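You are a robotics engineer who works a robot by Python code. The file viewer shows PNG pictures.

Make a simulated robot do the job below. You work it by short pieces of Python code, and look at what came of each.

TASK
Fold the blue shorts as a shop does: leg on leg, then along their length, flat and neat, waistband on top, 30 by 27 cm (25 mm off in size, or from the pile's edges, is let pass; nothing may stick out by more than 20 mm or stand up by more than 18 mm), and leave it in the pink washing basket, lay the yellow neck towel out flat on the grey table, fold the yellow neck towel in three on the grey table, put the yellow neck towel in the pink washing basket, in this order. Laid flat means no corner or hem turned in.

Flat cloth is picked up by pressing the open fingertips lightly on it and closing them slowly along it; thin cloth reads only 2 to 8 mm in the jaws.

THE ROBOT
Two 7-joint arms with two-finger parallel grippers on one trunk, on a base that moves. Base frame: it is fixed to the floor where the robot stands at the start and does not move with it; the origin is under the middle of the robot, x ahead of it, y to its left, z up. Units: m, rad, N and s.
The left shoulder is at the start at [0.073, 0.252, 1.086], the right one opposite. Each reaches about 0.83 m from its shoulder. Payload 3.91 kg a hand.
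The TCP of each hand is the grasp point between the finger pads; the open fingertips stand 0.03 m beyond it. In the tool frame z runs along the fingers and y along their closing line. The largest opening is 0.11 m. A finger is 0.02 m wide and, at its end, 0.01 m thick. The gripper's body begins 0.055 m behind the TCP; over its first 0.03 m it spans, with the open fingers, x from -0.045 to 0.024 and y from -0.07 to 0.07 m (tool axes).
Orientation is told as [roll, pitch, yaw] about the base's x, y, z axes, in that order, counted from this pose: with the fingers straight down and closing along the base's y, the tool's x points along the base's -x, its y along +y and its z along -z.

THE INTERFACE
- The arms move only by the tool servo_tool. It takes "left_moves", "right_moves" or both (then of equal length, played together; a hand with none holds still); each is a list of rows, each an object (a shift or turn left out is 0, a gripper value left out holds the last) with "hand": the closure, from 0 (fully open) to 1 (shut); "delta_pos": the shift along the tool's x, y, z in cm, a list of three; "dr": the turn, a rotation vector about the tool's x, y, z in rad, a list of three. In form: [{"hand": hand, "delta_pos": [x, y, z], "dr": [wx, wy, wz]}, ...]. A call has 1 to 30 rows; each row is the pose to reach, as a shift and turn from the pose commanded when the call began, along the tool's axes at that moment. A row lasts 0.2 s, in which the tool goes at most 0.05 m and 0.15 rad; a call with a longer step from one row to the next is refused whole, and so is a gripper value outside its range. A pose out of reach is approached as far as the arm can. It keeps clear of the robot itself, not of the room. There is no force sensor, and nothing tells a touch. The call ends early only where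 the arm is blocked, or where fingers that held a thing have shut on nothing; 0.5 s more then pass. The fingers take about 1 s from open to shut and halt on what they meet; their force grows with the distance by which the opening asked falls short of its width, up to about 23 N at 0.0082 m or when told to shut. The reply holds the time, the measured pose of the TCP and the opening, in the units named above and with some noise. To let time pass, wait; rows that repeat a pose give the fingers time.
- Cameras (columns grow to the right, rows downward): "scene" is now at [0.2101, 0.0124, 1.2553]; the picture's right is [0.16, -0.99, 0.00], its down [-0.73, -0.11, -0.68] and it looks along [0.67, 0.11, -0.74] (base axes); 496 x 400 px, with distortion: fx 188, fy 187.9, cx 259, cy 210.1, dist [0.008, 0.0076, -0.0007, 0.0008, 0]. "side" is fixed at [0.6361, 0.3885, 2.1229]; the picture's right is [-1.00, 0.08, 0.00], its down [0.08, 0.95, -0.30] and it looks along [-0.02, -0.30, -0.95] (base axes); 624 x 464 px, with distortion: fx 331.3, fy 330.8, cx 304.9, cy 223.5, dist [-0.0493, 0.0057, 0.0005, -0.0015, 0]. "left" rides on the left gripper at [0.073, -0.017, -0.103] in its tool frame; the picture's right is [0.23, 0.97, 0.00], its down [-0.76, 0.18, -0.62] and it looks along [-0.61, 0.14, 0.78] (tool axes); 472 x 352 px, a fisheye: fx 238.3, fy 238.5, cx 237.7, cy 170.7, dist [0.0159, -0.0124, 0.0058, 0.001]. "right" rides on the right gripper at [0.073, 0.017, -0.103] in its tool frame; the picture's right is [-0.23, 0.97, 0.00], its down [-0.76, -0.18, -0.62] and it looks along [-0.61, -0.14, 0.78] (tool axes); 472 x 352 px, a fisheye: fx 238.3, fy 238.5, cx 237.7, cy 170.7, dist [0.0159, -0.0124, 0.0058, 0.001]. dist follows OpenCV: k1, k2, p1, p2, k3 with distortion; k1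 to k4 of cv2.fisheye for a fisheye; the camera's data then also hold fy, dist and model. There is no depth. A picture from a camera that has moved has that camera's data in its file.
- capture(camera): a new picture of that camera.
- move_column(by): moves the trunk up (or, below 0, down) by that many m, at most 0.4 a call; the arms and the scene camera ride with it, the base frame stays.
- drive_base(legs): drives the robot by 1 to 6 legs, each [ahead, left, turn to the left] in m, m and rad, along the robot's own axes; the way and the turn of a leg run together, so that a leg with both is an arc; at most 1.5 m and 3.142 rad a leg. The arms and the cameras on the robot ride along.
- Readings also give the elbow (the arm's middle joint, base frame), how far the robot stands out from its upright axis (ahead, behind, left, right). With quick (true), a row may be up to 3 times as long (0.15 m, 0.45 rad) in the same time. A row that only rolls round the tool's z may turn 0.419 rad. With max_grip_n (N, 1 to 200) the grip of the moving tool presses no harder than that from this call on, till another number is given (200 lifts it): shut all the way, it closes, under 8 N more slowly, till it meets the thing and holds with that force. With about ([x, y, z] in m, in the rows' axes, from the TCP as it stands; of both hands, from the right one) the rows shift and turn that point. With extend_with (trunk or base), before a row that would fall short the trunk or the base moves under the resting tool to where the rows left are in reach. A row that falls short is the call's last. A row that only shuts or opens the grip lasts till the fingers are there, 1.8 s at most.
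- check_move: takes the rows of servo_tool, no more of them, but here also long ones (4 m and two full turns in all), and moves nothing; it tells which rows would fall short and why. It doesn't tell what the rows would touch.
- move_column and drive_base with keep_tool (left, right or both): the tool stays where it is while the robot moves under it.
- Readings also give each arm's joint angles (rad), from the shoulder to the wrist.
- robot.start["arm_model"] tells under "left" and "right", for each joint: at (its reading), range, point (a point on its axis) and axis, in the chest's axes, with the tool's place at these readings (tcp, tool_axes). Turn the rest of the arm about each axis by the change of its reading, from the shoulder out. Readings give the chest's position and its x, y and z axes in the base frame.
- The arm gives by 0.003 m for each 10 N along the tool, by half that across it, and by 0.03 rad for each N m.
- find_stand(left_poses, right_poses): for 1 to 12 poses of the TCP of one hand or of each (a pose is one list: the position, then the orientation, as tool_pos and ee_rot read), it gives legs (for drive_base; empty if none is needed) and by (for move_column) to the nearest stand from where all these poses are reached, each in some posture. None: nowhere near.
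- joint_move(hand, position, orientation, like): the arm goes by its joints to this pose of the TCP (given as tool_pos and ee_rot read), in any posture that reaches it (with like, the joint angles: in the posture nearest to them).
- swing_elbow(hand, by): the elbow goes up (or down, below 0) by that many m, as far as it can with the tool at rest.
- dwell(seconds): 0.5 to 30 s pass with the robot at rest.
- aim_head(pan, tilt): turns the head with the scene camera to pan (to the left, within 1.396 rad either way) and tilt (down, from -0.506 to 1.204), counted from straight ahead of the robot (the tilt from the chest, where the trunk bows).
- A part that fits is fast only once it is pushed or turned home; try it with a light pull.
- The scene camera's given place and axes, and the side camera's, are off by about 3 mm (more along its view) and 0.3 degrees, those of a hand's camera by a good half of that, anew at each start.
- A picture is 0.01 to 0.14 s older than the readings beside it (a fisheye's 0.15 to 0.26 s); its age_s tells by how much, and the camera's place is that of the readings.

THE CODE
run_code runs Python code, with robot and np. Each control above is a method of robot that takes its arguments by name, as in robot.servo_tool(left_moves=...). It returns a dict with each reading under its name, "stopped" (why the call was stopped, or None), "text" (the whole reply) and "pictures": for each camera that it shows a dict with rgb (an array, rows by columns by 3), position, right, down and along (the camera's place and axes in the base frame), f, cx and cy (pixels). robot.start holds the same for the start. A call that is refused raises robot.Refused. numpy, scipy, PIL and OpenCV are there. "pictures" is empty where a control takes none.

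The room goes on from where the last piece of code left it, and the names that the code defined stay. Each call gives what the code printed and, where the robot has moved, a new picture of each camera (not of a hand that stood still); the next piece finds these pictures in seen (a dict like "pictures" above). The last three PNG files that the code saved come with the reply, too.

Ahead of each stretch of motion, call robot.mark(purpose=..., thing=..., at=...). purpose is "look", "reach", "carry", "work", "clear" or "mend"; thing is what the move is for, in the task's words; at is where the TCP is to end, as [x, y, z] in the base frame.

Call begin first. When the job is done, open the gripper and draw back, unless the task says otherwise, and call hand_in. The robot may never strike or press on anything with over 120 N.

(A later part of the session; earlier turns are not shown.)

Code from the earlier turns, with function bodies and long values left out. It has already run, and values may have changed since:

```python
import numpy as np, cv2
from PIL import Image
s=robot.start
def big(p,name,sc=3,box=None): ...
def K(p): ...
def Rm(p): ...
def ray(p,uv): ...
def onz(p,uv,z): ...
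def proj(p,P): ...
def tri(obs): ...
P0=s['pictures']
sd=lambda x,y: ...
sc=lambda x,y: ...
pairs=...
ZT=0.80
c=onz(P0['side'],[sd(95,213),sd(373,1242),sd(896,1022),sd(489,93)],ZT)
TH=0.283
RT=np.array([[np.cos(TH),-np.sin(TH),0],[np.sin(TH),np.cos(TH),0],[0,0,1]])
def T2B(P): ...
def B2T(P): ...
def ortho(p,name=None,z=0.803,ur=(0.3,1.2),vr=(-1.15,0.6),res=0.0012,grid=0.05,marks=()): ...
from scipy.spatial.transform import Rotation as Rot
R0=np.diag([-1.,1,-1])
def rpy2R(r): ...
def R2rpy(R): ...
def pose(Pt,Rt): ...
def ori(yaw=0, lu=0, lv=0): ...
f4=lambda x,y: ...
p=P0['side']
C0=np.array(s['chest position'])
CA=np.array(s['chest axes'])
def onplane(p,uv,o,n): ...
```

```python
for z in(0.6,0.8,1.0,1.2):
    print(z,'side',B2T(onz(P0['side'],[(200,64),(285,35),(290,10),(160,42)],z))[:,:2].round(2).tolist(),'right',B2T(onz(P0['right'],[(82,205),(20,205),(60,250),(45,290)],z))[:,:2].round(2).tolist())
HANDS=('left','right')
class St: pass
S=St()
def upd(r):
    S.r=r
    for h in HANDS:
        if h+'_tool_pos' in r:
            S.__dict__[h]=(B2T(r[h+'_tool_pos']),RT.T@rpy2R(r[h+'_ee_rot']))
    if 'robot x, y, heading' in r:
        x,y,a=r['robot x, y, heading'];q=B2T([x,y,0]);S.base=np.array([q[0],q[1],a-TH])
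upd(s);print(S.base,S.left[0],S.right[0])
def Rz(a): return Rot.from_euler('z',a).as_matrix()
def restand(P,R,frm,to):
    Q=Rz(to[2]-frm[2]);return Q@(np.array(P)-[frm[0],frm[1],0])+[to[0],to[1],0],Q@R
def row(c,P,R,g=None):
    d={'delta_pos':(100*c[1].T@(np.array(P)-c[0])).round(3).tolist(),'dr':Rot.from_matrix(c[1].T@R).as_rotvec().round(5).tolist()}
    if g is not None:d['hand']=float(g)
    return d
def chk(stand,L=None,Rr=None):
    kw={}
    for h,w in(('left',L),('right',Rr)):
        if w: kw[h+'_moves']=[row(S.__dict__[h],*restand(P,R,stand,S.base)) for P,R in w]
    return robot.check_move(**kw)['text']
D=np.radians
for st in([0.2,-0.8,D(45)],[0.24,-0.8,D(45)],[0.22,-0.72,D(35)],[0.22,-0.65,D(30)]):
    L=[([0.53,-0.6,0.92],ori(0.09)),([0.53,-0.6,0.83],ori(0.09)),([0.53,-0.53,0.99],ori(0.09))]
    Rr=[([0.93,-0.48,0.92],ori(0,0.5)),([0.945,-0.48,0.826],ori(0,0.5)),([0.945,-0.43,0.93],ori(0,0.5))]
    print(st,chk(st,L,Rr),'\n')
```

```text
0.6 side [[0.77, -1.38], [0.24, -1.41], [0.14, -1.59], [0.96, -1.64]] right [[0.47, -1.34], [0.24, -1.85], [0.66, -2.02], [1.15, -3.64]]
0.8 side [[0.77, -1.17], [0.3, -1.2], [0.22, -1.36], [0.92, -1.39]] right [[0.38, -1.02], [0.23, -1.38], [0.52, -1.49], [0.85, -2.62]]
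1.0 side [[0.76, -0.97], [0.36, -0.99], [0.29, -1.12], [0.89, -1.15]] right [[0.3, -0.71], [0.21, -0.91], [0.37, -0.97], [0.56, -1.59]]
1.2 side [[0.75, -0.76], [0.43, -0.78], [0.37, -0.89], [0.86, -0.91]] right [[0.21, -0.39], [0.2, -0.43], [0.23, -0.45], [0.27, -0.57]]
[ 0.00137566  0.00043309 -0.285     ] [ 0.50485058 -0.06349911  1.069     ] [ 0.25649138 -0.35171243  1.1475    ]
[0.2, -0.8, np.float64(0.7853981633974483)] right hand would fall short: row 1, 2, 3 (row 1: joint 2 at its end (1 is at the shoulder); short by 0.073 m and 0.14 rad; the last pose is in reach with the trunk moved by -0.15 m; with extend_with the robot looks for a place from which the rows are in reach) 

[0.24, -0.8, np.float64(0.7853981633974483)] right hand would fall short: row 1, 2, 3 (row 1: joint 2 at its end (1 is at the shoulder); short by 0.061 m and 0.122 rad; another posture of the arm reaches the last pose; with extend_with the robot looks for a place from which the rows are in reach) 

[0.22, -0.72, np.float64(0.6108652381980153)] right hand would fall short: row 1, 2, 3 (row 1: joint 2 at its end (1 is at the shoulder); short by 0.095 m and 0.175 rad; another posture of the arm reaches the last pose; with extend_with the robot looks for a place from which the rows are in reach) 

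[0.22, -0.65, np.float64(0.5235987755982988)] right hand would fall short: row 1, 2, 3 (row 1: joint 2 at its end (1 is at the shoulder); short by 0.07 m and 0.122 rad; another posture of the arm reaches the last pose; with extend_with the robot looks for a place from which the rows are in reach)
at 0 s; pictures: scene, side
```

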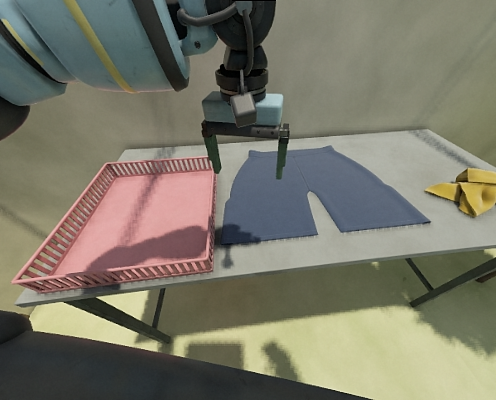

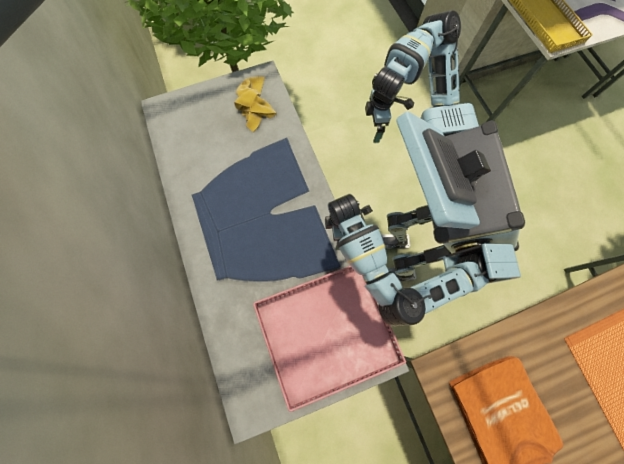

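```python
from scipy.optimize import least_squares
AM=s['arm_model']
def rot(a,t):
    a=np.array(a,float);a/=np.linalg.norm(a);Kx=np.array([[0,-a[2],a[1]],[a[2],0,-a[0]],[-a[1],a[0],0]])
    return np.eye(3)+np.sin(t)*Kx+(1-np.cos(t))*Kx@Kx
def fk(h,q):
    m=AM[h];R=np.eye(3);t=np.zeros(3);pts=[]
    for i in range(7):
        p=np.array(m['point'][i]);pts.append(R@p+t)
        Ri=rot(m['axis'][i],q[i]-m['at'][i]);t=R@(p-Ri@p)+t;R=R@Ri
    return R@np.array(m['tcp'])+t,R@np.array(m['tool_axes']).T,np.array(pts)
def chest(stand,cp=None,bow=None):
    cp=np.array([0.055,0,1.0965]) if cp is None else np.array(cp);bow=0.536 if bow is None else bow
    return Rz(stand[2])@cp+[stand[0],stand[1],0],Rz(stand[2])@rot([0,1,0],bow)
for h in HANDS:
    P,R,pts=fk(h,s[h+'_joint angles']);c,Q=chest(S.base);print((Q@P+c).round(4),S.__dict__[h][0].round(4),np.abs(Q@R-S.__dict__[h][1]).max())
    print(fk(h,np.zeros(7))[0].round(3),fk(h,np.zeros(7))[1].round(2),fk(h,np.zeros(7))[2].round(3))
def ik(h,P,R,stand,q0,cp=None,bow=None,w=0.003):
    c,Q=chest(stand,cp,bow);Pc=Q.T@(np.array(P)-c);Rc=Q.T@R;rg=np.array(AM[h]['range'])
    q0=np.clip(q0,rg[:,0]+0.03,rg[:,1]-0.03)
    def f(q):
        p,r,_=fk(h,q);return np.r_[p-Pc,0.2*Rot.from_matrix(r@Rc.T).as_rotvec(),w*(q-q0)]
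    o=least_squares(f,q0,bounds=(rg[:,0]+0.02,rg[:,1]-0.02),xtol=1e-5,ftol=1e-6)
    e=np.linalg.norm(o.fun[:6]);pts=fk(h,o.x)[2]@Q.T+c
    return o.x,e,np.min(np.r_[o.x-rg[:,0],rg[:,1]-o.x]),pts
rng=np.random.default_rng(0)
def iks(h,P,R,stand,n=25,**k):
    rg=np.array(AM[h]['range']);out=[]
    for i in range(n):
        q,e,m,pts=ik(h,P,R,stand,rng.uniform(rg[:,0],rg[:,1]),w=0.0005,**k)
        if e<0.002: out.append((m,q,pts))
    out.sort(key=lambda a:-a[0])
    for m,q,pts in out: print(round(m,2),q.round(2),'elbow',pts[3].round(2))
    return out
st=[0.2,-0.8,D(45)]
print('right');iks('right',[0.945,-0.48,0.826],ori(0,0.5),st)
print('left');_=iks('left',[0.53,-0.6,0.83],ori(0.09),st)
```

```text
[ 0.5054 -0.0639  1.0687] [ 0.5049 -0.0635  1.069 ] 0.0018215801578760644
[ 0.02   0.252 -0.83 ] [[-1.  0. -0.]
 [ 0.  1. -0.]
 [ 0. -0. -1.]] [[ 0.02   0.182  0.   ]
 [ 0.02   0.252  0.   ]
 [ 0.02   0.252 -0.1  ]
 [ 0.05   0.252 -0.333]
 [ 0.02   0.252 -0.431]
 [ 0.02   0.252 -0.64 ]
 [ 0.02   0.252 -0.695]]
[ 0.2563 -0.3515  1.1476] [ 0.2565 -0.3517  1.1475] 0.0014901786185116499
[ 0.02  -0.252 -0.83 ] [[-1.  0. -0.]
 [-0.  1. -0.]
 [ 0.  0. -1.]] [[ 0.02  -0.182  0.   ]
 [ 0.02  -0.252  0.   ]
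 [ 0.02  -0.252 -0.1  ]
 [ 0.05  -0.252 -0.333]
 [ 0.02  -0.252 -0.431]
 [ 0.02  -0.252 -0.64 ]
 [ 0.02  -0.252 -0.695]]
right
0.64 [ 2.05  0.29 -1.87  0.68  1.29 -1.17  1.32] elbow [ 0.71 -0.74  1.06]
0.64 [ 1.96  0.3  -1.58  0.68 -2.1   1.25 -1.86] elbow [ 0.71 -0.75  1.04]
0.6 [ 1.76  0.24 -0.92  0.68  0.48 -1.4   1.12] elbow [ 0.69 -0.74  0.99]
0.57 [ 1.69  0.17 -0.62  0.68  0.21 -1.44  1.02] elbow [ 0.68 -0.73  0.98]
0.54 [ 1.68  0.14 -0.52  0.68  0.12 -1.44  0.98] elbow [ 0.67 -0.73  0.97]
0.44 [ 1.84  0.28 -1.2   0.68 -2.42  1.35 -1.94] elbow [ 0.7  -0.75  1.01]
0.43 [ 2.13  0.25 -2.14  0.68 -1.62  1.08 -1.81] elbow [ 0.7  -0.74  1.08]
0.42 [ 1.63  0.02 -0.13  0.68 -0.25 -1.44  0.84] elbow [ 0.65 -0.71  0.96]
0.15 [ 1.72 -0.25  0.73  0.68  2.11  1.26 -2.54] elbow [ 0.61 -0.66  0.98]
0.05 [ 1.92 -0.35  1.45  0.68 -1.67 -1.02  0.54] elbow [ 0.59 -0.64  1.03]
0.02 [ 2.22  0.16 -2.54  0.68  1.92 -0.94  1.31] elbow [ 0.69 -0.72  1.1 ]
0.02 [ 1.71  0.19 -0.72  0.68 -2.84  1.43 -2.09] elbow [ 0.68 -0.74  0.98]
0.02 [ 1.71  0.19 -0.72  0.68 -2.84  1.43 -2.09] elbow [ 0.68 -0.74  0.98]
left
0.38 [ 1.95 -0.02 -1.63  1.72  1.41 -1.54  1.05] elbow [ 0.33 -0.36  1.03]
0.37 [ 2.06 -0.03 -1.72  1.72  1.5  -1.43  1.07] elbow [ 0.34 -0.36  1.06]
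0.37 [ 2.06 -0.03 -1.73  1.72  1.5  -1.42  1.07] elbow [ 0.34 -0.37  1.07]
0.33 [ 2.23 -0.07 -1.88  1.72 -1.49  1.24 -2.08] elbow [ 0.34 -0.38  1.12]
0.32 [ 2.25 -0.08 -1.9   1.72 -1.48  1.22 -2.08] elbow [ 0.34 -0.38  1.12]
0.21 [ 2.49 -0.19 -2.12  1.72  1.93 -0.94  0.99] elbow [ 0.35 -0.42  1.19]
at 0 s; pictures: none, as the robot has not moved
```

```python
def mark(p,t,at): robot.mark(purpose=p,thing=t,at=[round(float(x),4) for x in T2B(at)])
def leg(frm,to):
    th=to[2]-frm[2];d=Rz(-frm[2]-th/2)@np.array([to[0]-frm[0],to[1]-frm[1],0])
    k=1 if abs(th)<1e-6 else (th/2)/np.sin(th/2)
    return [float(d[0]*k),float(d[1]*k),float(th)]
def show(r):
    upd(r)
    print('t',r.get('clock'),'stopped',r['stopped'],'base',S.base.round(4),'chest',r.get('chest position'))
    for h in HANDS:
        P,R=S.__dict__[h];print(' ',h,P.round(4),'rpy',R2rpy(R).round(3),'w',r.get(h+'_grip_width'),'q',r.get(h+'_joint angles'))
ST1=np.array([0.22,-0.80,D(45)])
hov=([0.90,-0.48,0.97],ori(0,0.42))
Ph,Rh=restand(*hov,ST1,S.base)
q,e,m,pts=ik('right',Ph,Rh,S.base,np.array([2.05,0.29,-1.87,0.68,1.29,-1.17,1.32]));print(Ph,q.round(2),e,m,pts[3])
q0=np.array(s['right_joint angles']);c,Q=chest(S.base)
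for t in np.linspace(0,1,6):
    p_,R_,pts=fk('right',q0+(q-q0)*t);print((Q@p_+c).round(2),(Q@pts[3]+c).round(2))
mark('reach','blue shorts',hov[0])
ps=pose(Ph,Rh)
r=robot.joint_move(hand='right',position=ps[:3],orientation=ps[3:],like=q.tolist());show(r)
if not r['stopped']:
    l=leg(S.base,ST1);print(l)
    r=robot.drive_base(legs=[l]);show(r);print(r['text'])
```

```text
[ 0.60838792 -0.44266522  0.97      ] [ 2.32  0.4  -1.81  1.04  1.4  -1.47  1.43] 4.043034498540002e-05 0.5330521733672842 [ 0.27119155 -0.44737375  1.14573187]
[ 0.26 -0.35  1.15] [-0.01 -0.5   1.32]
[ 0.26 -0.52  1.14] [-0.09 -0.56  1.21]
[ 0.3  -0.6   1.03] [-0.06 -0.59  1.09]
[ 0.4  -0.56  0.92] [ 0.05 -0.59  1.02]
[ 0.52 -0.48  0.89] [ 0.18 -0.54  1.05]
[ 0.61 -0.44  0.97] [ 0.27 -0.45  1.15]
t 5.3 stopped None base [ 0.0014  0.0004 -0.285 ] chest [0.0559, 0.0001, 1.096]
  left [ 0.5048 -0.0636  1.0692] rpy [-0.005 -0.011 -0.285] w 0.11 q [2.489, 0.401, -1.566, 1.587, -1.222, 1.709, -1.932]
  right [ 0.6087 -0.4428  0.9701] rpy [ 0.    -0.419 -1.07 ] w 0.11 q [2.278, 0.405, -1.719, 1.038, 1.333, -1.515, 1.421]
[0.014305589432278623, -0.8706123627850271, 1.0703981633974482]
t 13.0 stopped None base [ 0.2214 -0.7808  0.8   ] chest [0.458, -0.6422, 1.0962]
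  left [ 0.5139 -0.3683  1.0692] rpy [-0.004 -0.01   0.799] w 0.11 q [2.489, 0.401, -1.566, 1.587, -1.222, 1.709, -1.932]
  right [ 0.8974 -0.4542  0.97  ] rpy [ 0.    -0.417  0.014] w 0.11 q [2.278, 0.405, -1.719, 1.038, 1.333, -1.515, 1.421]
clock: 13.0
left_tool_pos: [0.5963, -0.2102, 1.0692]
left_ee_rot: [-0.004, -0.01, 1.082]
left_grip_width: 0.11
left_joint angles: [2.489, 0.401, -1.566, 1.587, -1.222, 1.709, -1.932]
left_elbow: [0.291, -0.2, 1.2041]
right_tool_pos: [0.9885, -0.1856, 0.97]
right_ee_rot: [0.0, -0.417, 0.297]
right_grip_width: 0.11
right_joint angles: [2.278, 0.405, -1.719, 1.038, 1.333, -1.515, 1.421]
right_elbow: [0.927, -0.516, 1.1351]
trunk travel left (down, up): [-0.35, 0.164]
robot x, y, heading: [0.4306, -0.6879, 1.083]
stands out: [0.77, 0.31, 0.42, 0.43]
chest position: [0.458, -0.6422, 1.0962]
chest axes: [[0.4021, 0.7595, -0.5113], [-0.8837, 0.4681, 0.0003], [0.2395, 0.4517, 0.8594]]
head pan, tilt: [0.157, 0.826]
cut short: leg 1
at 13 s; pictures: scene, right, left, side
```

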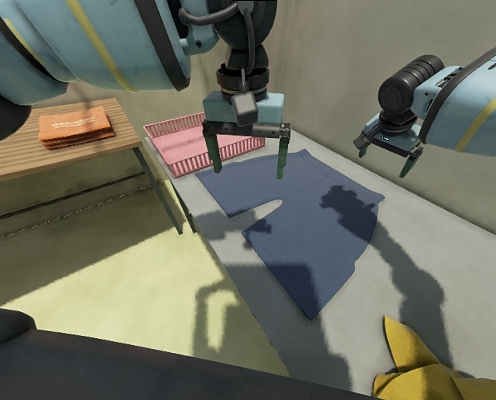

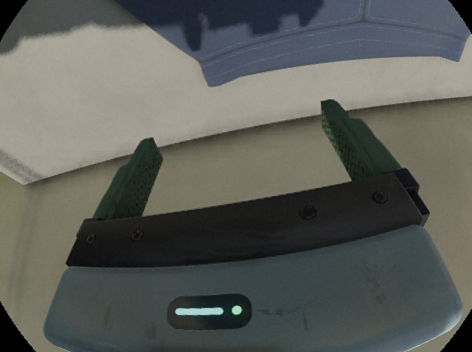

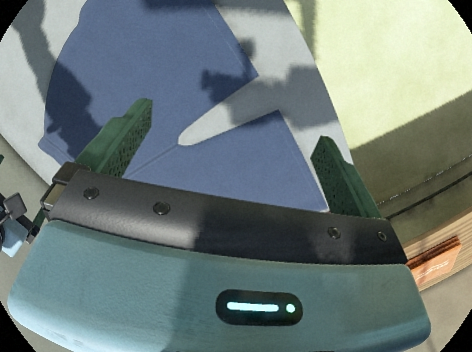

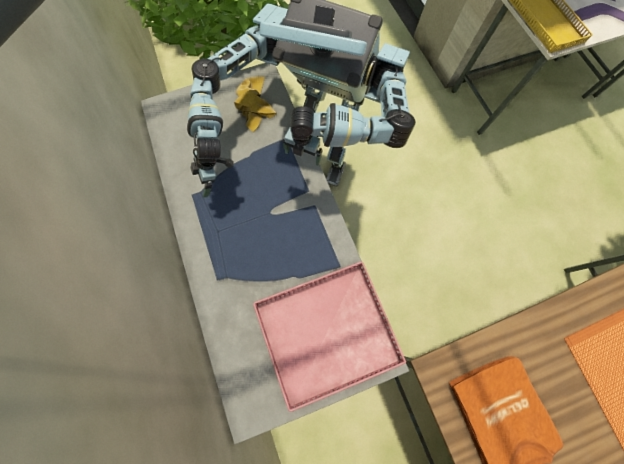

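```python
P1=dict(seen)
d=np.abs(P1['side']['rgb'].astype(float)-P0['side']['rgb']).sum(2)
im=np.hstack([P0['side']['rgb'][:260,110:440],P1['side']['rgb'][:260,110:440],np.repeat(np.clip(d,0,255)[:260,110:440,None],3,2).astype(np.uint8)])
Image.fromarray(cv2.resize(im,None,fx=2,fy=2,interpolation=cv2.INTER_CUBIC)).save('a.png')
big(P1['right'],'b.png',4,(120,0,472,160))
ortho(P1['scene'],'c.png',ur=(0.38,1.1),vr=(-1.1,0.1),res=0.001)
```

```text
at 13 s; pictures: a.png, b.png, c.png
```

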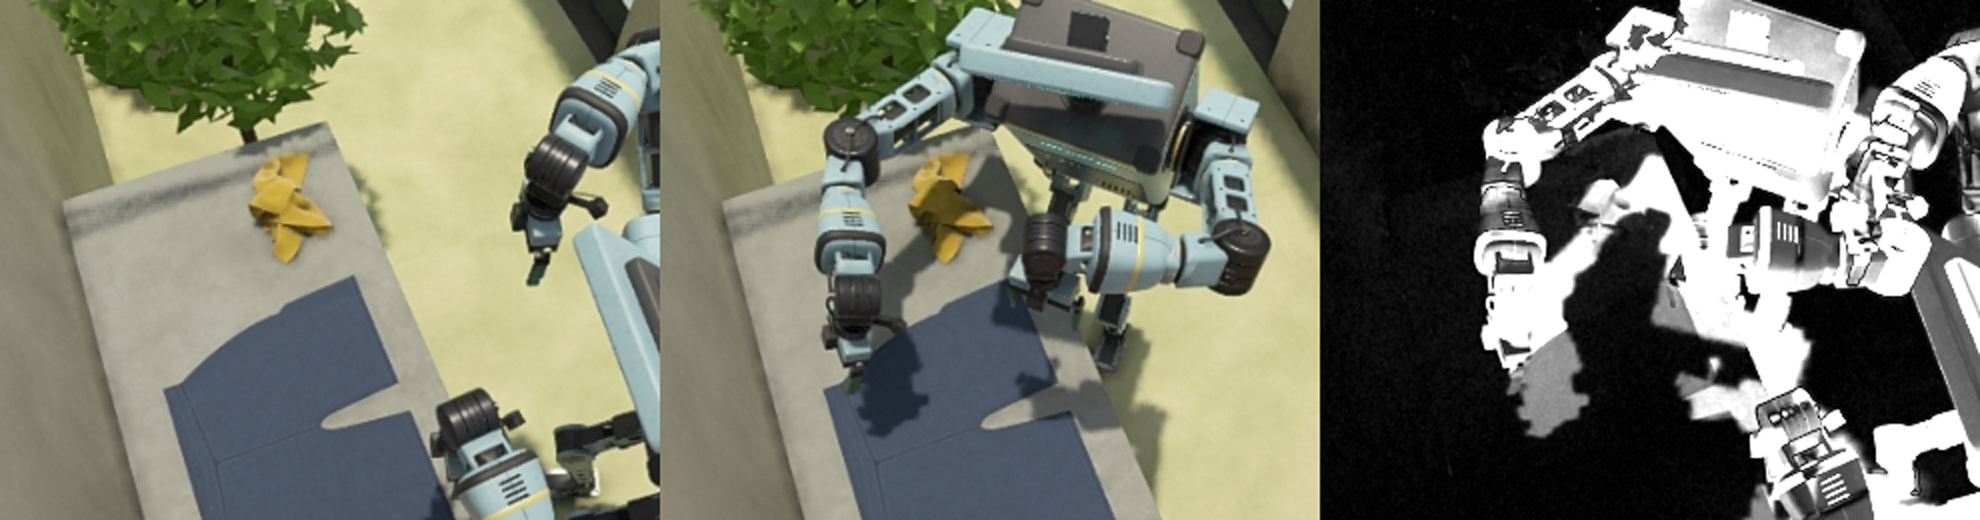

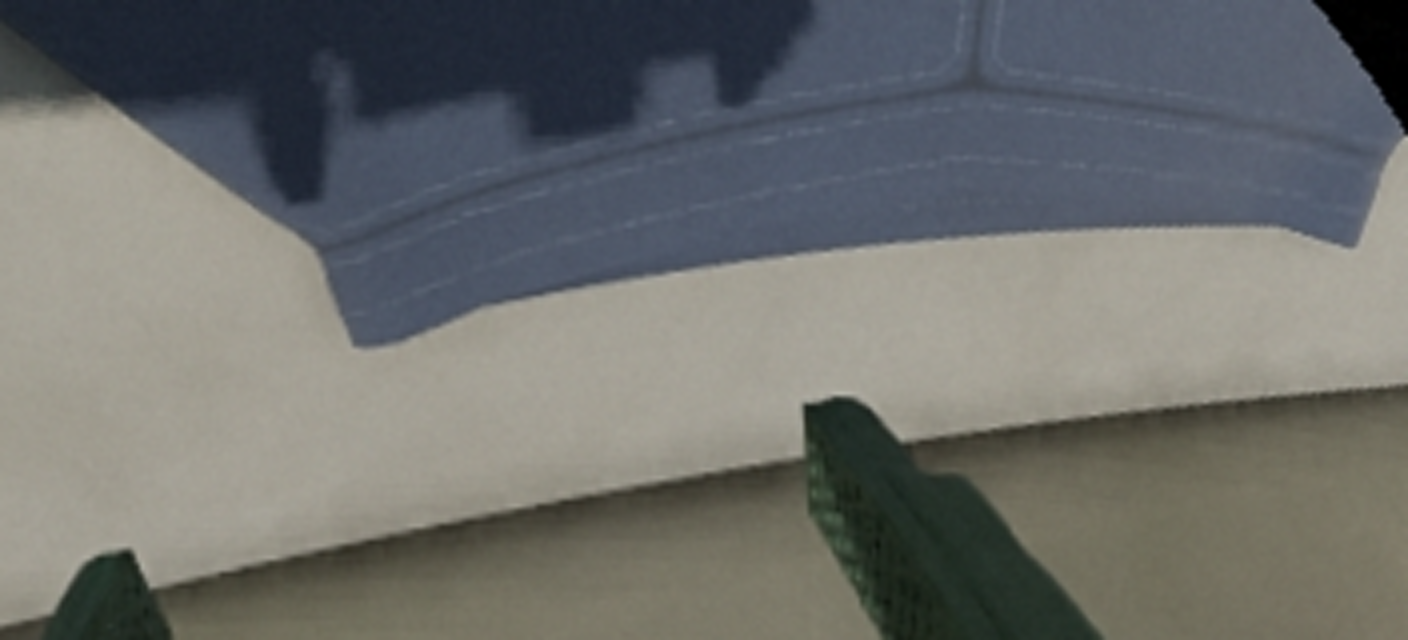

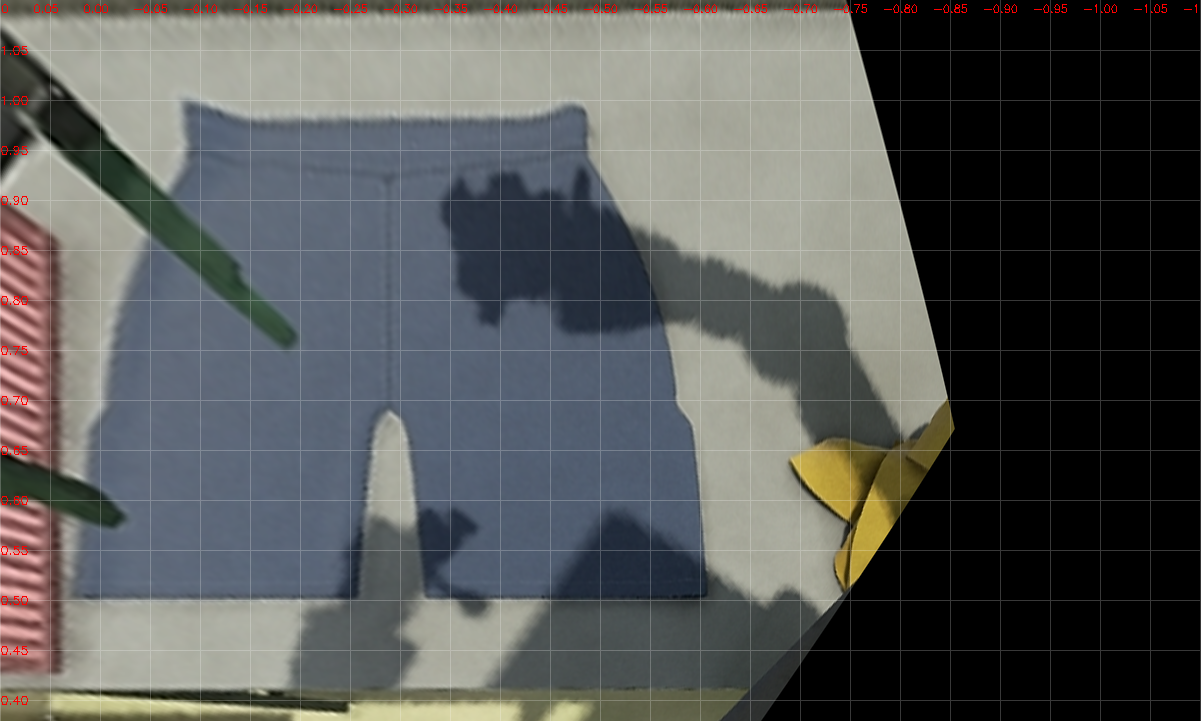

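```python
from scipy.interpolate import PchipInterpolator
from scipy.spatial.transform import Slerp
G={'left':0.11,'right':0.11}   # commanded openings
CMD={}                          # commanded poses, table frame
def sync(*hs):
    for h in (hs or HANDS): CMD[h]=(S.__dict__[h][0].copy(),S.__dict__[h][1].copy())
sync()
def path(h,wps,ts,tt):
    # wps: list of (P,R,opening); ts: their times in (0..1]; tt: sample times
    Ps=[CMD[h][0]];Rs=[CMD[h][1]];gs=[G[h]]
    for w in wps:
        Ps.append(Ps[-1] if w[0] is None else np.array(w[0],float));Rs.append(Rs[-1] if len(w)<2 or w[1] is None else w[1]);gs.append(gs[-1] if len(w)<3 or w[2] is None else w[2])
    T=np.r_[0,ts];P=PchipInterpolator(T,np.array(Ps))(tt);R=Slerp(T,Rot.from_matrix(Rs))(np.clip(tt,0,T[-1])).as_matrix();g=np.interp(tt,T,gs)
    return [(P[i],R[i],g[i]) for i in range(len(tt))]
def plan(L=None,R=None,v=0.04,w=0.13,n=None,ts=None,ease=0.5):
    W={h:x for h,x in(('left',L),('right',R)) if x}
    m=len(next(iter(W.values())))
    if ts is None:
        seg=np.zeros(m)+0.3
        for h,x in W.items():
            P,Rr=CMD[h]
            for i,wp in enumerate(x):
                P2=P if wp[0] is None else np.array(wp[0]);R2=Rr if len(wp)<2 or wp[1] is None else wp[1]
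                seg[i]=max(seg[i],np.linalg.norm(P2-P)/v,Rot.from_matrix(Rr.T@R2).magnitude()/w);P,Rr=P2,R2
        ts=np.cumsum(seg)/seg.sum();n0=int(np.ceil(seg.sum()))
    else: ts=np.array(ts,float)/ts[-1];n0=1
    N=max(n or 1,n0)
    while True:
        x=np.arange(1,N+1)/N;tt=(1-ease)*x+ease*(3*x**2-2*x**3)
        out={h:path(h,W[h],ts,tt) for h in W};ok=True
        for h,o in out.items():
            pr=CMD[h]
            for P,Rr,g in o:
                if np.linalg.norm(P-pr[0])>min(0.049,v*1.25) or Rot.from_matrix(pr[1].T@Rr).magnitude()>0.147: ok=False
                pr=(P,Rr)
        if ok: return out
        N+=1
def rows(h,o): return [row(CMD[h],P,R,np.clip(1-g/0.11,0,1)) for P,R,g in o]
def check(pl):
    N=len(next(iter(pl.values())));idx=np.unique(np.round(np.linspace(0,N-1,min(N,30))).astype(int))
    t=robot.check_move(**{h+'_moves':rows(h,[o[i] for i in idx]) for h,o in pl.items()})['text'];return t
def run(pl,verbose=True,**kw):
    N=len(next(iter(pl.values())))
    for a in range(0,N,30):
        r=robot.servo_tool(**{h+'_moves':rows(h,o[a:a+30]) for h,o in pl.items()},**kw);upd(r)
        bad=r['stopped'] or 'short' in r['text']
        for h,o in pl.items():
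            P,R,g=o[a:a+30][-1];CMD[h]=(P,R);G[h]=g
        if bad:
            print('!!',r['text']);break
    if verbose:
        print('t',r['clock'],'rows',N,'chest z',r['chest position'][2])
        for h in pl:
            P,R=S.__dict__[h];print(' ',h,P.round(4),'err mm',((P-CMD[h][0])*1000).round(1),'rot err',Rot.from_matrix(R@CMD[h][1].T).as_rotvec().round(3),'w',r[h+'_grip_width'],'q',r[h+'_joint angles'])
    return r
def tcp(tip,R): return np.array(tip,float)-0.03*R[:,2]
RL=ori(0.09);RR=ori(0,0.42)
pl=plan(L=[([0.52,-0.55,0.95],ori(0.25),0.06),(tcp([0.522,-0.596,0.84],RL),RL,0.052)],R=[([0.925,-0.47,0.92],RR,0.07),(tcp([0.955,-0.475,0.845],RR),RR,0.052)])
t=check(pl);print(t)
if 'short' not in t:
    mark('reach','blue shorts',tcp([0.522,-0.596,0.80],RL));r=run(pl)
```

```text
every row is in reach
t 15.3 rows 8 chest z 1.0962
  left [ 0.5213 -0.5959  0.8699] err mm [-0.7  0.1 -0.1] rot err [ 0.003 -0.002 -0.001] w 0.0517 q [2.206, -0.026, -1.73, 1.854, -1.522, 1.391, -1.986]
  right [ 0.9422 -0.4749  0.8723] err mm [-0.6  0.1 -0.1] rot err [ 0.    -0.001  0.003] w 0.0517 q [2.11, 0.435, -1.731, 0.937, 1.253, -1.342, 1.367]
at 15 s; pictures: scene, right, left, side
```

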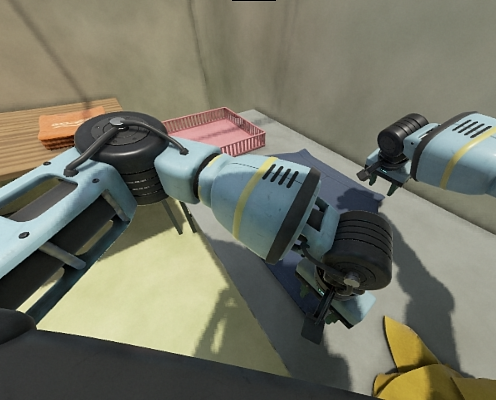

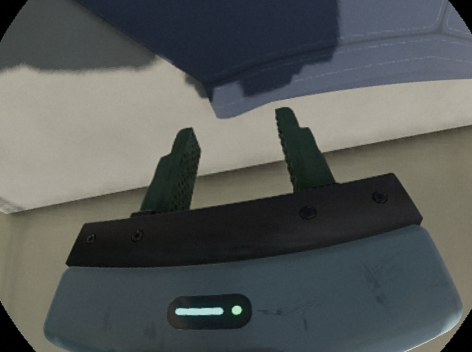

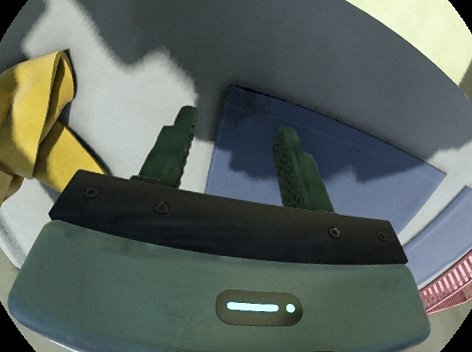

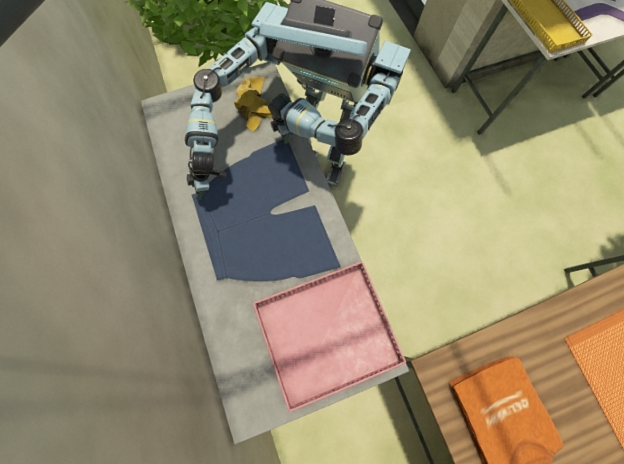

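```python
P2=dict(seen)
def bigg(p,name,sc,box,gam=1.0,pts=()):
    im=np.ascontiguousarray(p['rgb'][box[1]:box[3],box[0]:box[2]]).astype(float)
    im=(255*(im/255)**gam).astype(np.uint8);im=cv2.resize(im,None,fx=sc,fy=sc,interpolation=cv2.INTER_CUBIC)
    for x in range((box[0]+19)//20*20,box[2],20):
        X=int((x-box[0]+.5)*sc);cv2.line(im,(X,0),(X,8),(255,0,0),1);cv2.putText(im,str(x),(X-12,20),0,0.4,(255,0,0),1)
    for y in range((box[1]+19)//20*20,box[3],20):
        Y=int((y-box[1]+.5)*sc);cv2.line(im,(0,Y),(8,Y),(255,0,0),1);cv2.putText(im,str(y),(10,Y+4),0,0.4,(255,0,0),1)
    for P in pts:
        u=proj(p,T2B(P))[0];cv2.circle(im,(int((u[0]-box[0]+.5)*sc),int((u[1]-box[1]+.5)*sc)),3,(255,0,255),-1)
    if name: Image.fromarray(im).save(name)
    return im
def tips(h):
    P,R=S.__dict__[h];w=S.r[h+'_grip_width'];return [P+R@np.array([x,y*w/2,0.03]) for y in(-1,1) for x in(-.01,.01)]
bigg(P2['left'],'a.png',5,(150,50,470,220),0.6,tips('left')+[[0.502,-0.612,0.803],[0.502,-0.328,0.803]])
bigg(P2['right'],'b.png',5,(150,0,470,170),0.6,tips('right')+[[0.982,-0.49,0.81],[0.92,-0.293,0.803]])
bigg(P1['left'],'c.png',5,(150,50,400,220),0.7,[[0.502,-0.257,0.803],[0.502,-0.328,0.803],[0.692,-0.294,0.803]]);
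```

```text
at 15 s; pictures: a.png, b.png, c.png
```

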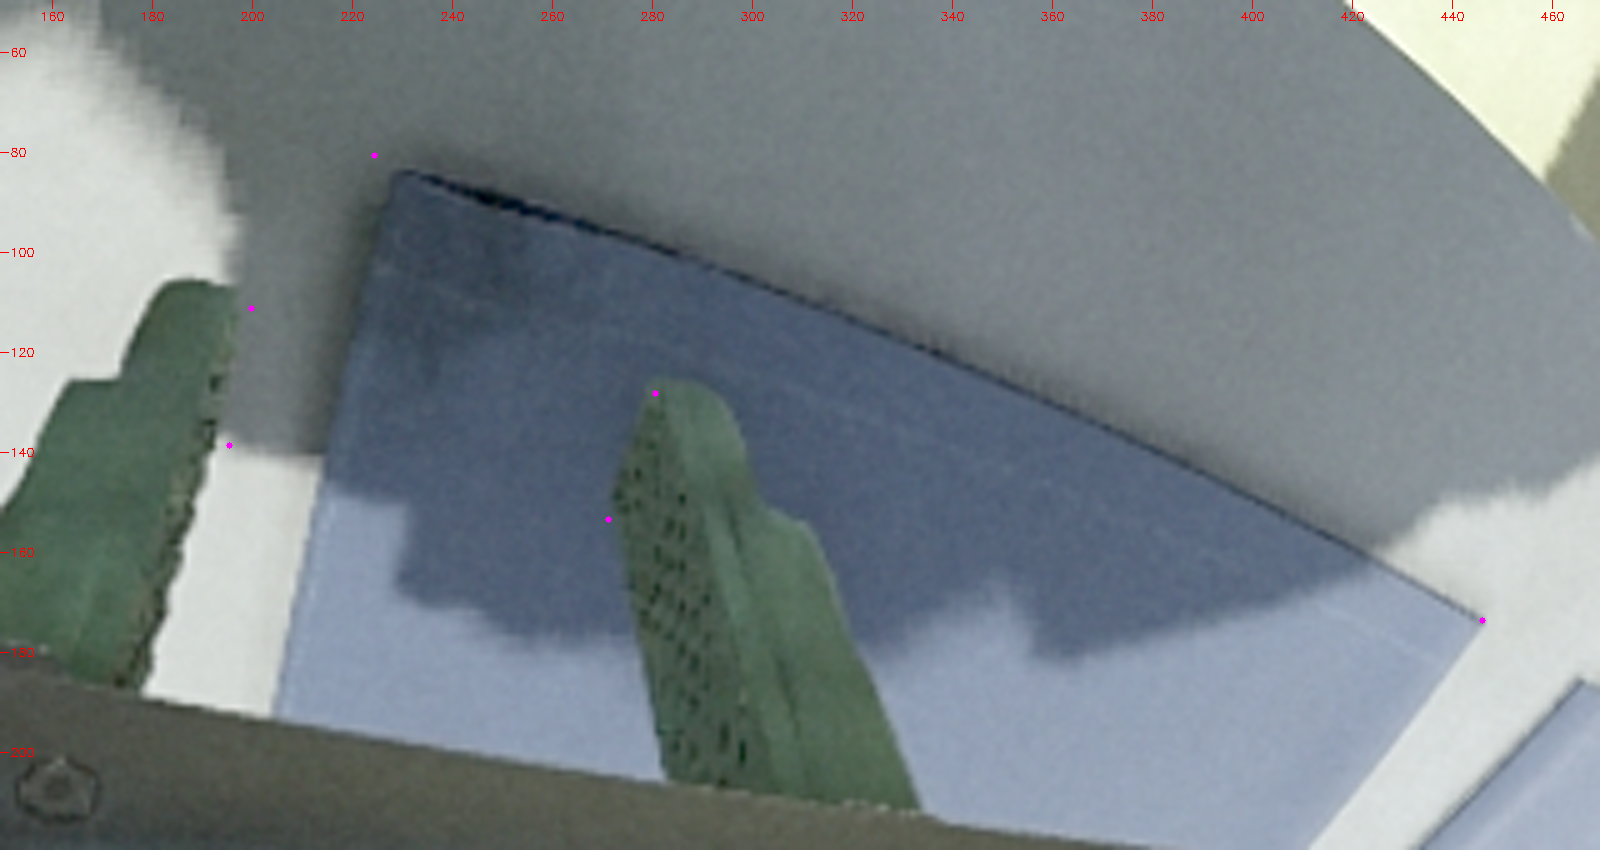

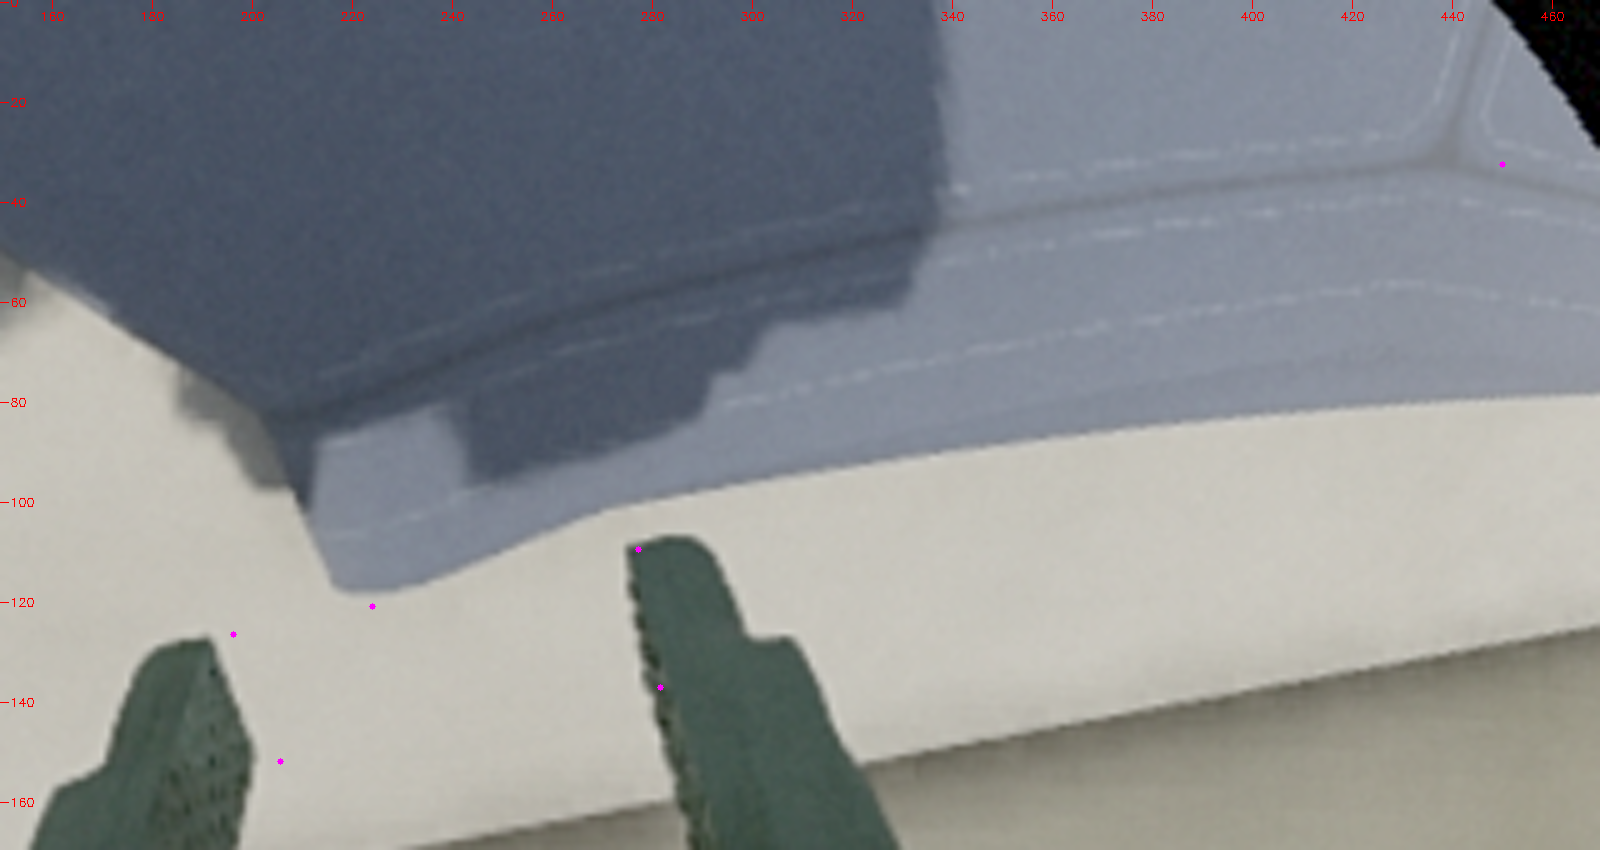

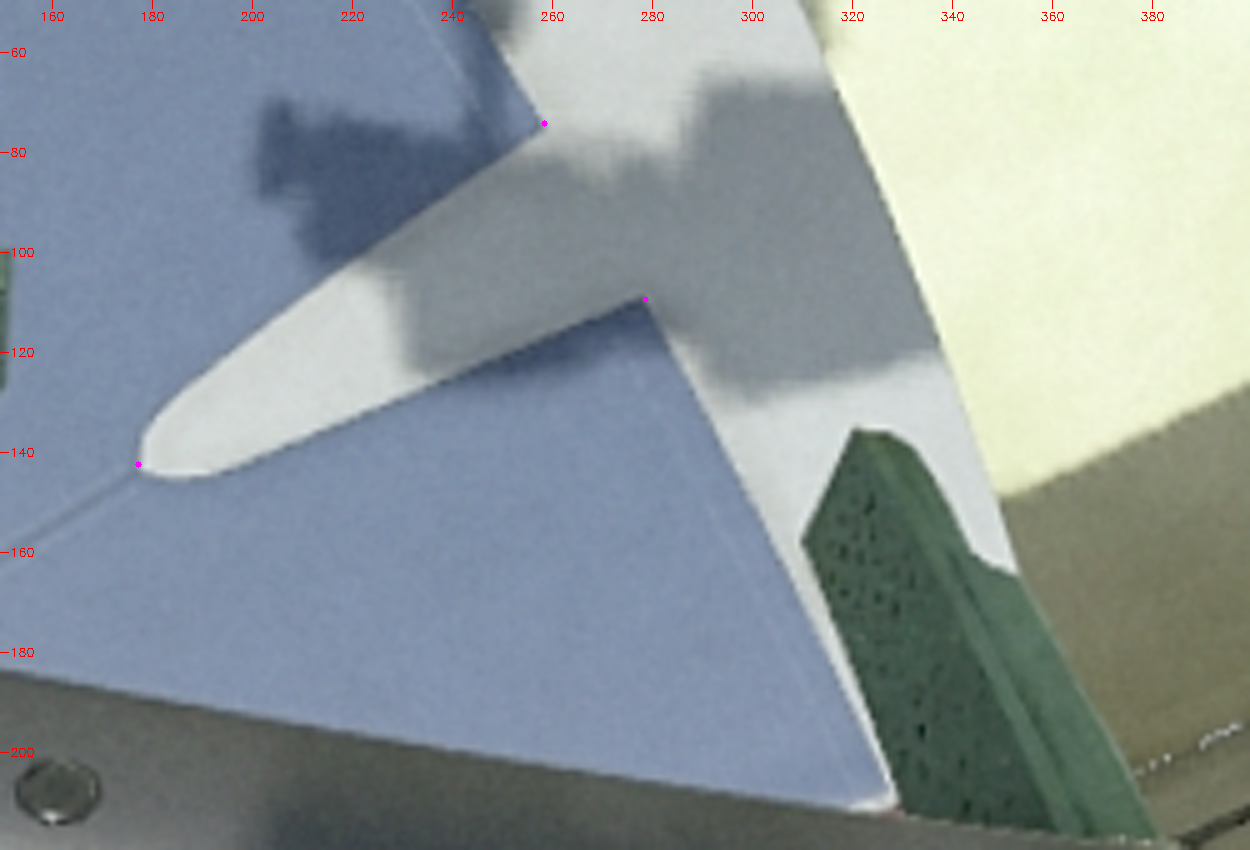

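```python
def T3(*o):
    X,e=tri(o);return B2T(X).round(4),e
print(T3((P1['left'],(258,74.5)),(P2['left'],(446,173.5))))
print(T3((P1['left'],(278.5,108.5)),(P2['left'],(466,185)),(P0['left'],(120.5,69))))
print(T3((P1['right'],(363.4,21)),(P2['right'],(438.5,32))))
print(T3((P1['right'],(199.6,62)),(P2['right'],(202,82))))
print(T3((P1['right'],(208.5,86.3)),(P2['right'],(216.5,117))))
for z in(0.80,0.803,0.806): print(z,B2T(onz(P2['left'],[(228.5,83.5),(221,118),(446,173.5)],z)).round(4).tolist(),B2T(onz(P2['right'],[(202,82),(216.5,117),(438.5,32),(330,92)],z)).round(4).tolist())
```

```text
(array([ 0.5024, -0.3277,  0.8026]), [0.0005, 0.0005])
(array([ 0.5011, -0.259 ,  0.8038]), [0.0002, 0.0, 0.0002])
(array([ 0.9293, -0.2923,  0.7905]), [0.0006, 0.0006])
(array([ 0.9599, -0.5001,  0.7817]), [0.0015, 0.0015])
(array([ 0.9938, -0.498 ,  0.7935]), [0.0011, 0.0011])
0.8 [[0.5042, -0.6084, 0.8], [0.5337, -0.6055, 0.8], [0.5027, -0.3232, 0.8]] [[0.9447, -0.4966, 0.8], [0.9866, -0.4973, 0.8], [0.9224, -0.3034, 0.8], [0.9812, -0.3976, 0.8]]
0.803 [[0.5032, -0.6085, 0.803], [0.5322, -0.6058, 0.803], [0.5018, -0.3283, 0.803]] [[0.9423, -0.4958, 0.803], [0.9832, -0.4965, 0.803], [0.9204, -0.3068, 0.803], [0.978, -0.3989, 0.803]]
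0.806 [[0.5023, -0.6087, 0.806], [0.5308, -0.606, 0.806], [0.5009, -0.3335, 0.806]] [[0.9399, -0.495, 0.806], [0.9799, -0.4957, 0.806], [0.9185, -0.3102, 0.806], [0.9748, -0.4003, 0.806]]
at 15 s; pictures: none, as the robot has not moved
```

```python
pl=plan(L=[(tcp([0.523,-0.591,0.797],RL),RL,0.048)],R=[(tcp([0.966,-0.478,0.799],RR),RR,0.048)],n=5,ease=1)
r=run(pl)
def hands(name='a.png',P=None,sc=3,gam=0.7):
    P=P or r['pictures']
    ims=[bigg(P[h],None,sc,(110,20,390,220),gam) for h in HANDS if h in P]
    Image.fromarray(np.hstack(ims)).save(name)
print(r['pictures'].keys());hands()
```

```text
t 16.7 rows 5 chest z 1.0957
  left [ 0.5225 -0.5924  0.8347] err mm [-0.5 -1.4  7.7] rot err [ 0.012 -0.004 -0.001] w 0.0483 q [2.154, -0.035, -1.792, 1.833, -1.593, 1.353, -1.986]
  right [ 0.9522 -0.4777  0.8289] err mm [-1.6  0.3  2.5] rot err [ 0.003 -0.003  0.004] w 0.0487 q [2.049, 0.405, -1.775, 0.846, 1.265, -1.243, 1.342]
dict_keys([])
Traceback (most recent call last):
  File "code13", line 7, in <module>
    print(r['pictures'].keys());hands()
                                ~~~~~^^
  File "code13", line 6, in hands
    Image.fromarray(np.hstack(ims)).save(name)
                    ~~~~~~~~~^^^^^
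ValueError: need at least one array to concatenate
at 17 s; pictures: scene, right, left, side
```

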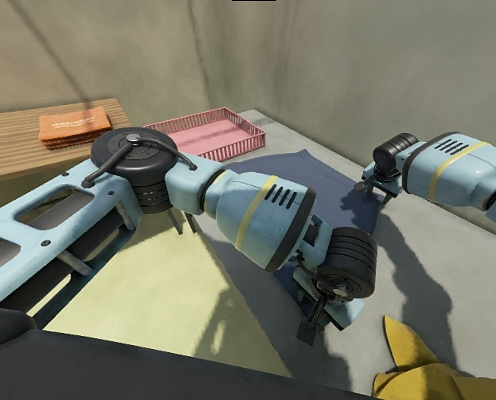

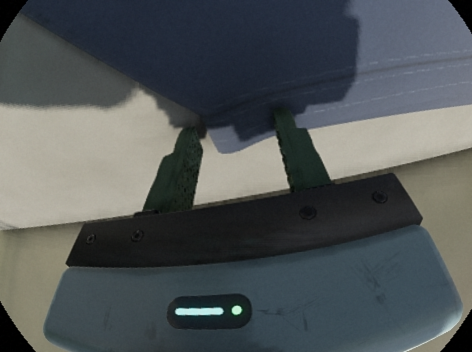

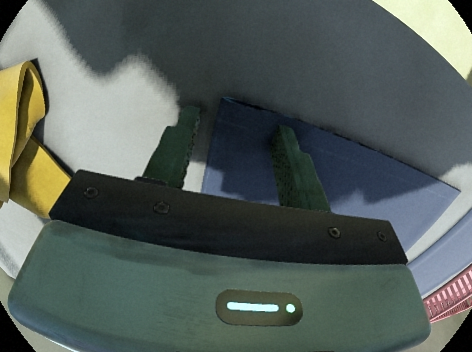

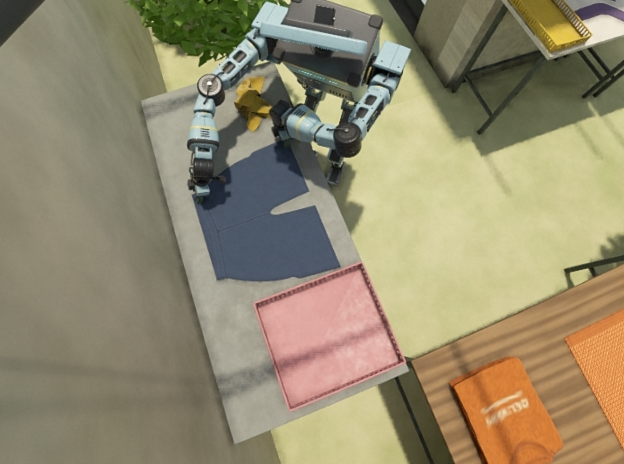

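```python
def cap(*cs): return {c:robot.capture(camera=c)['pictures'][c] for c in (cs or('left','right','scene','side'))}
def hands(name='a.png',P=None,sc=3,gam=0.7,box=(110,20,390,220)):
    P=P or cap('left','right')
    Image.fromarray(np.hstack([bigg(P[h],None,sc,box,gam) for h in HANDS if h in P])).save(name)
def pinchplan(spec,step=0.006):
    # spec: hand -> (shift of the hand over the closing, dz at once)
    n=max(int(np.ceil((G[h]-0.012)/step)) for h in spec);pl={}
    for h,(sh,dz) in spec.items():
        P,R=CMD[h];g0=G[h];gs=list(np.linspace(g0,0.0125,n+1)[1:])+[0,0,0];o=[]
        for g in gs:
            f=(g0-max(g,0.005))/(g0-0.005);o.append((P+np.array(sh)*f+[0,0,dz],R,g))
        pl[h]=o
    return pl
pl=pinchplan({'left':(RL[:,1]*0.018,0.0045),'right':(RR[:,1]*0.018,0)})
r=run(pl);hands()
```

```text
t 18.8 rows 10 chest z 1.0955
  left [ 0.5218 -0.575   0.8353] err mm [ 0.4 -1.9  3.8] rot err [ 0.    -0.003 -0.001] w 0.0063 q [2.154, 0.016, -1.791, 1.845, -1.59, 1.346, -2.026]
  right [ 0.9532 -0.4601  0.83  ] err mm [-0.5 -0.1  3.6] rot err [-0.     0.001  0.001] w 0.0048 q [2.035, 0.318, -1.756, 0.7, 1.279, -1.244, 1.281]
at 19 s; pictures: scene, right, left, side, a.png
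```

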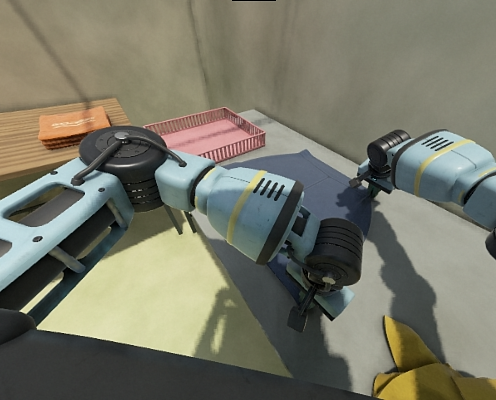

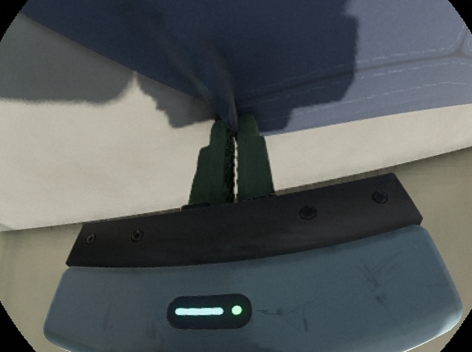

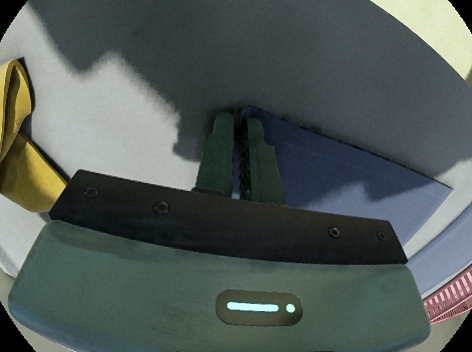

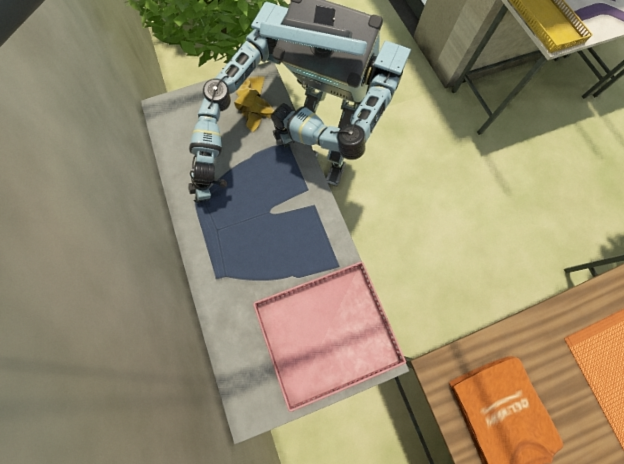

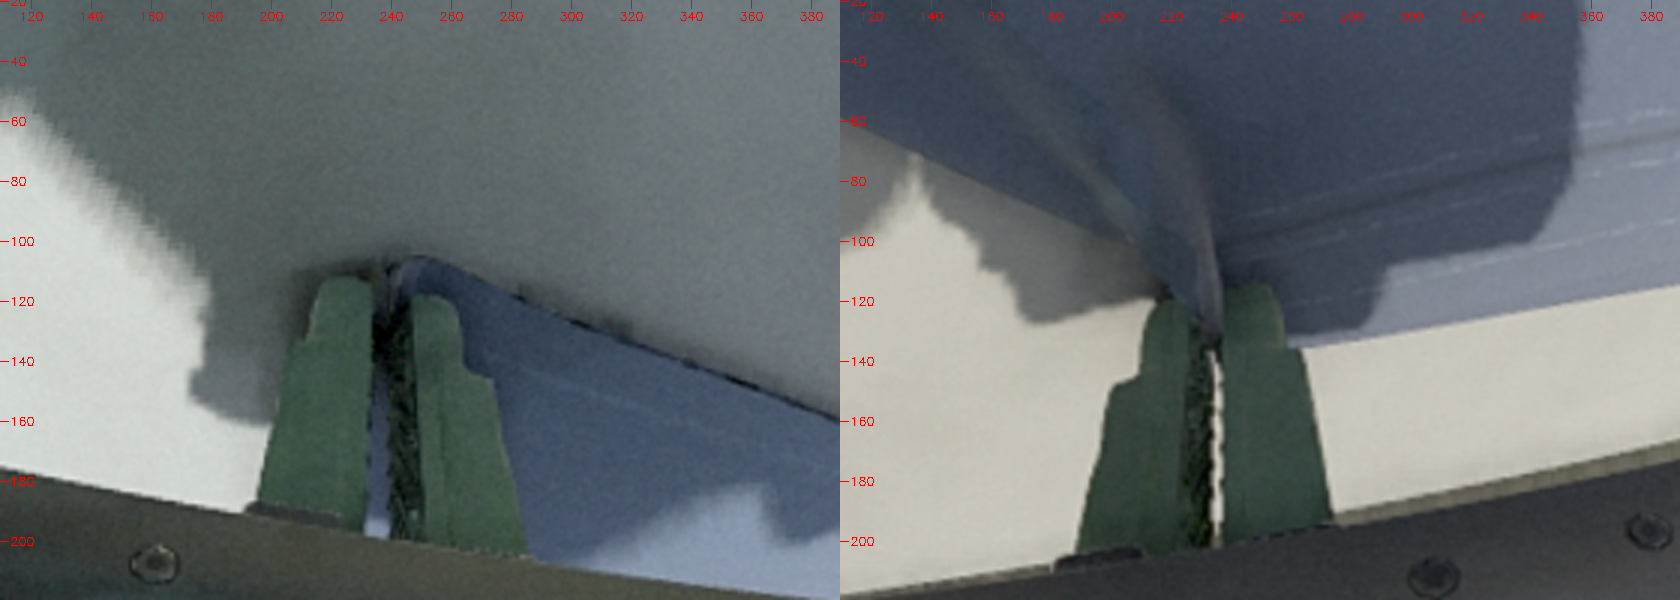

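```python
VC=-0.293
def arc(u,rad,deg,z0=0.805): return [u,VC-rad*np.cos(D(deg)),z0+rad*np.sin(D(deg))]
RL1=ori(0.17,0,0.12);RR1=ori(0.12,0.5,0.25)
L=[(tcp(arc(0.522,0.272,12),ori(0.11,0,0.04)),ori(0.11,0,0.04)),(tcp(arc(0.523,0.26,38),RL1),RL1)]
Rr=[(tcp(arc(0.966,0.162,12,0.803),ori(0.04,0.45,0.08)),ori(0.04,0.45,0.08)),(tcp(arc(0.965,0.155,38,0.803),RR1),RR1)]
pl=plan(L=L,R=Rr,v=0.022,ease=0.7);t=check(pl);print(t)
if 'short' not in t:
    mark('work','blue shorts',[0.522,-0.03,0.845]);r=run(pl);hands()
```

```text
every row is in reach
t 21.1 rows 9 chest z 1.0958
  left [ 0.5229 -0.5014  0.9954] err mm [-0.1  0.1  0.5] rot err [0.    0.001 0.002] w 0.0025 q [2.433, 0.154, -1.602, 1.806, -1.333, 1.606, -2.131]
  right [ 0.9503 -0.4211  0.9246] err mm [-0.7  0.6  0.5] rot err [ 0.003  0.003 -0.005] w 0.0045 q [2.152, 0.396, -1.672, 0.887, 1.225, -1.187, 1.267]
at 21 s; pictures: scene, right, left, side, a.png
```

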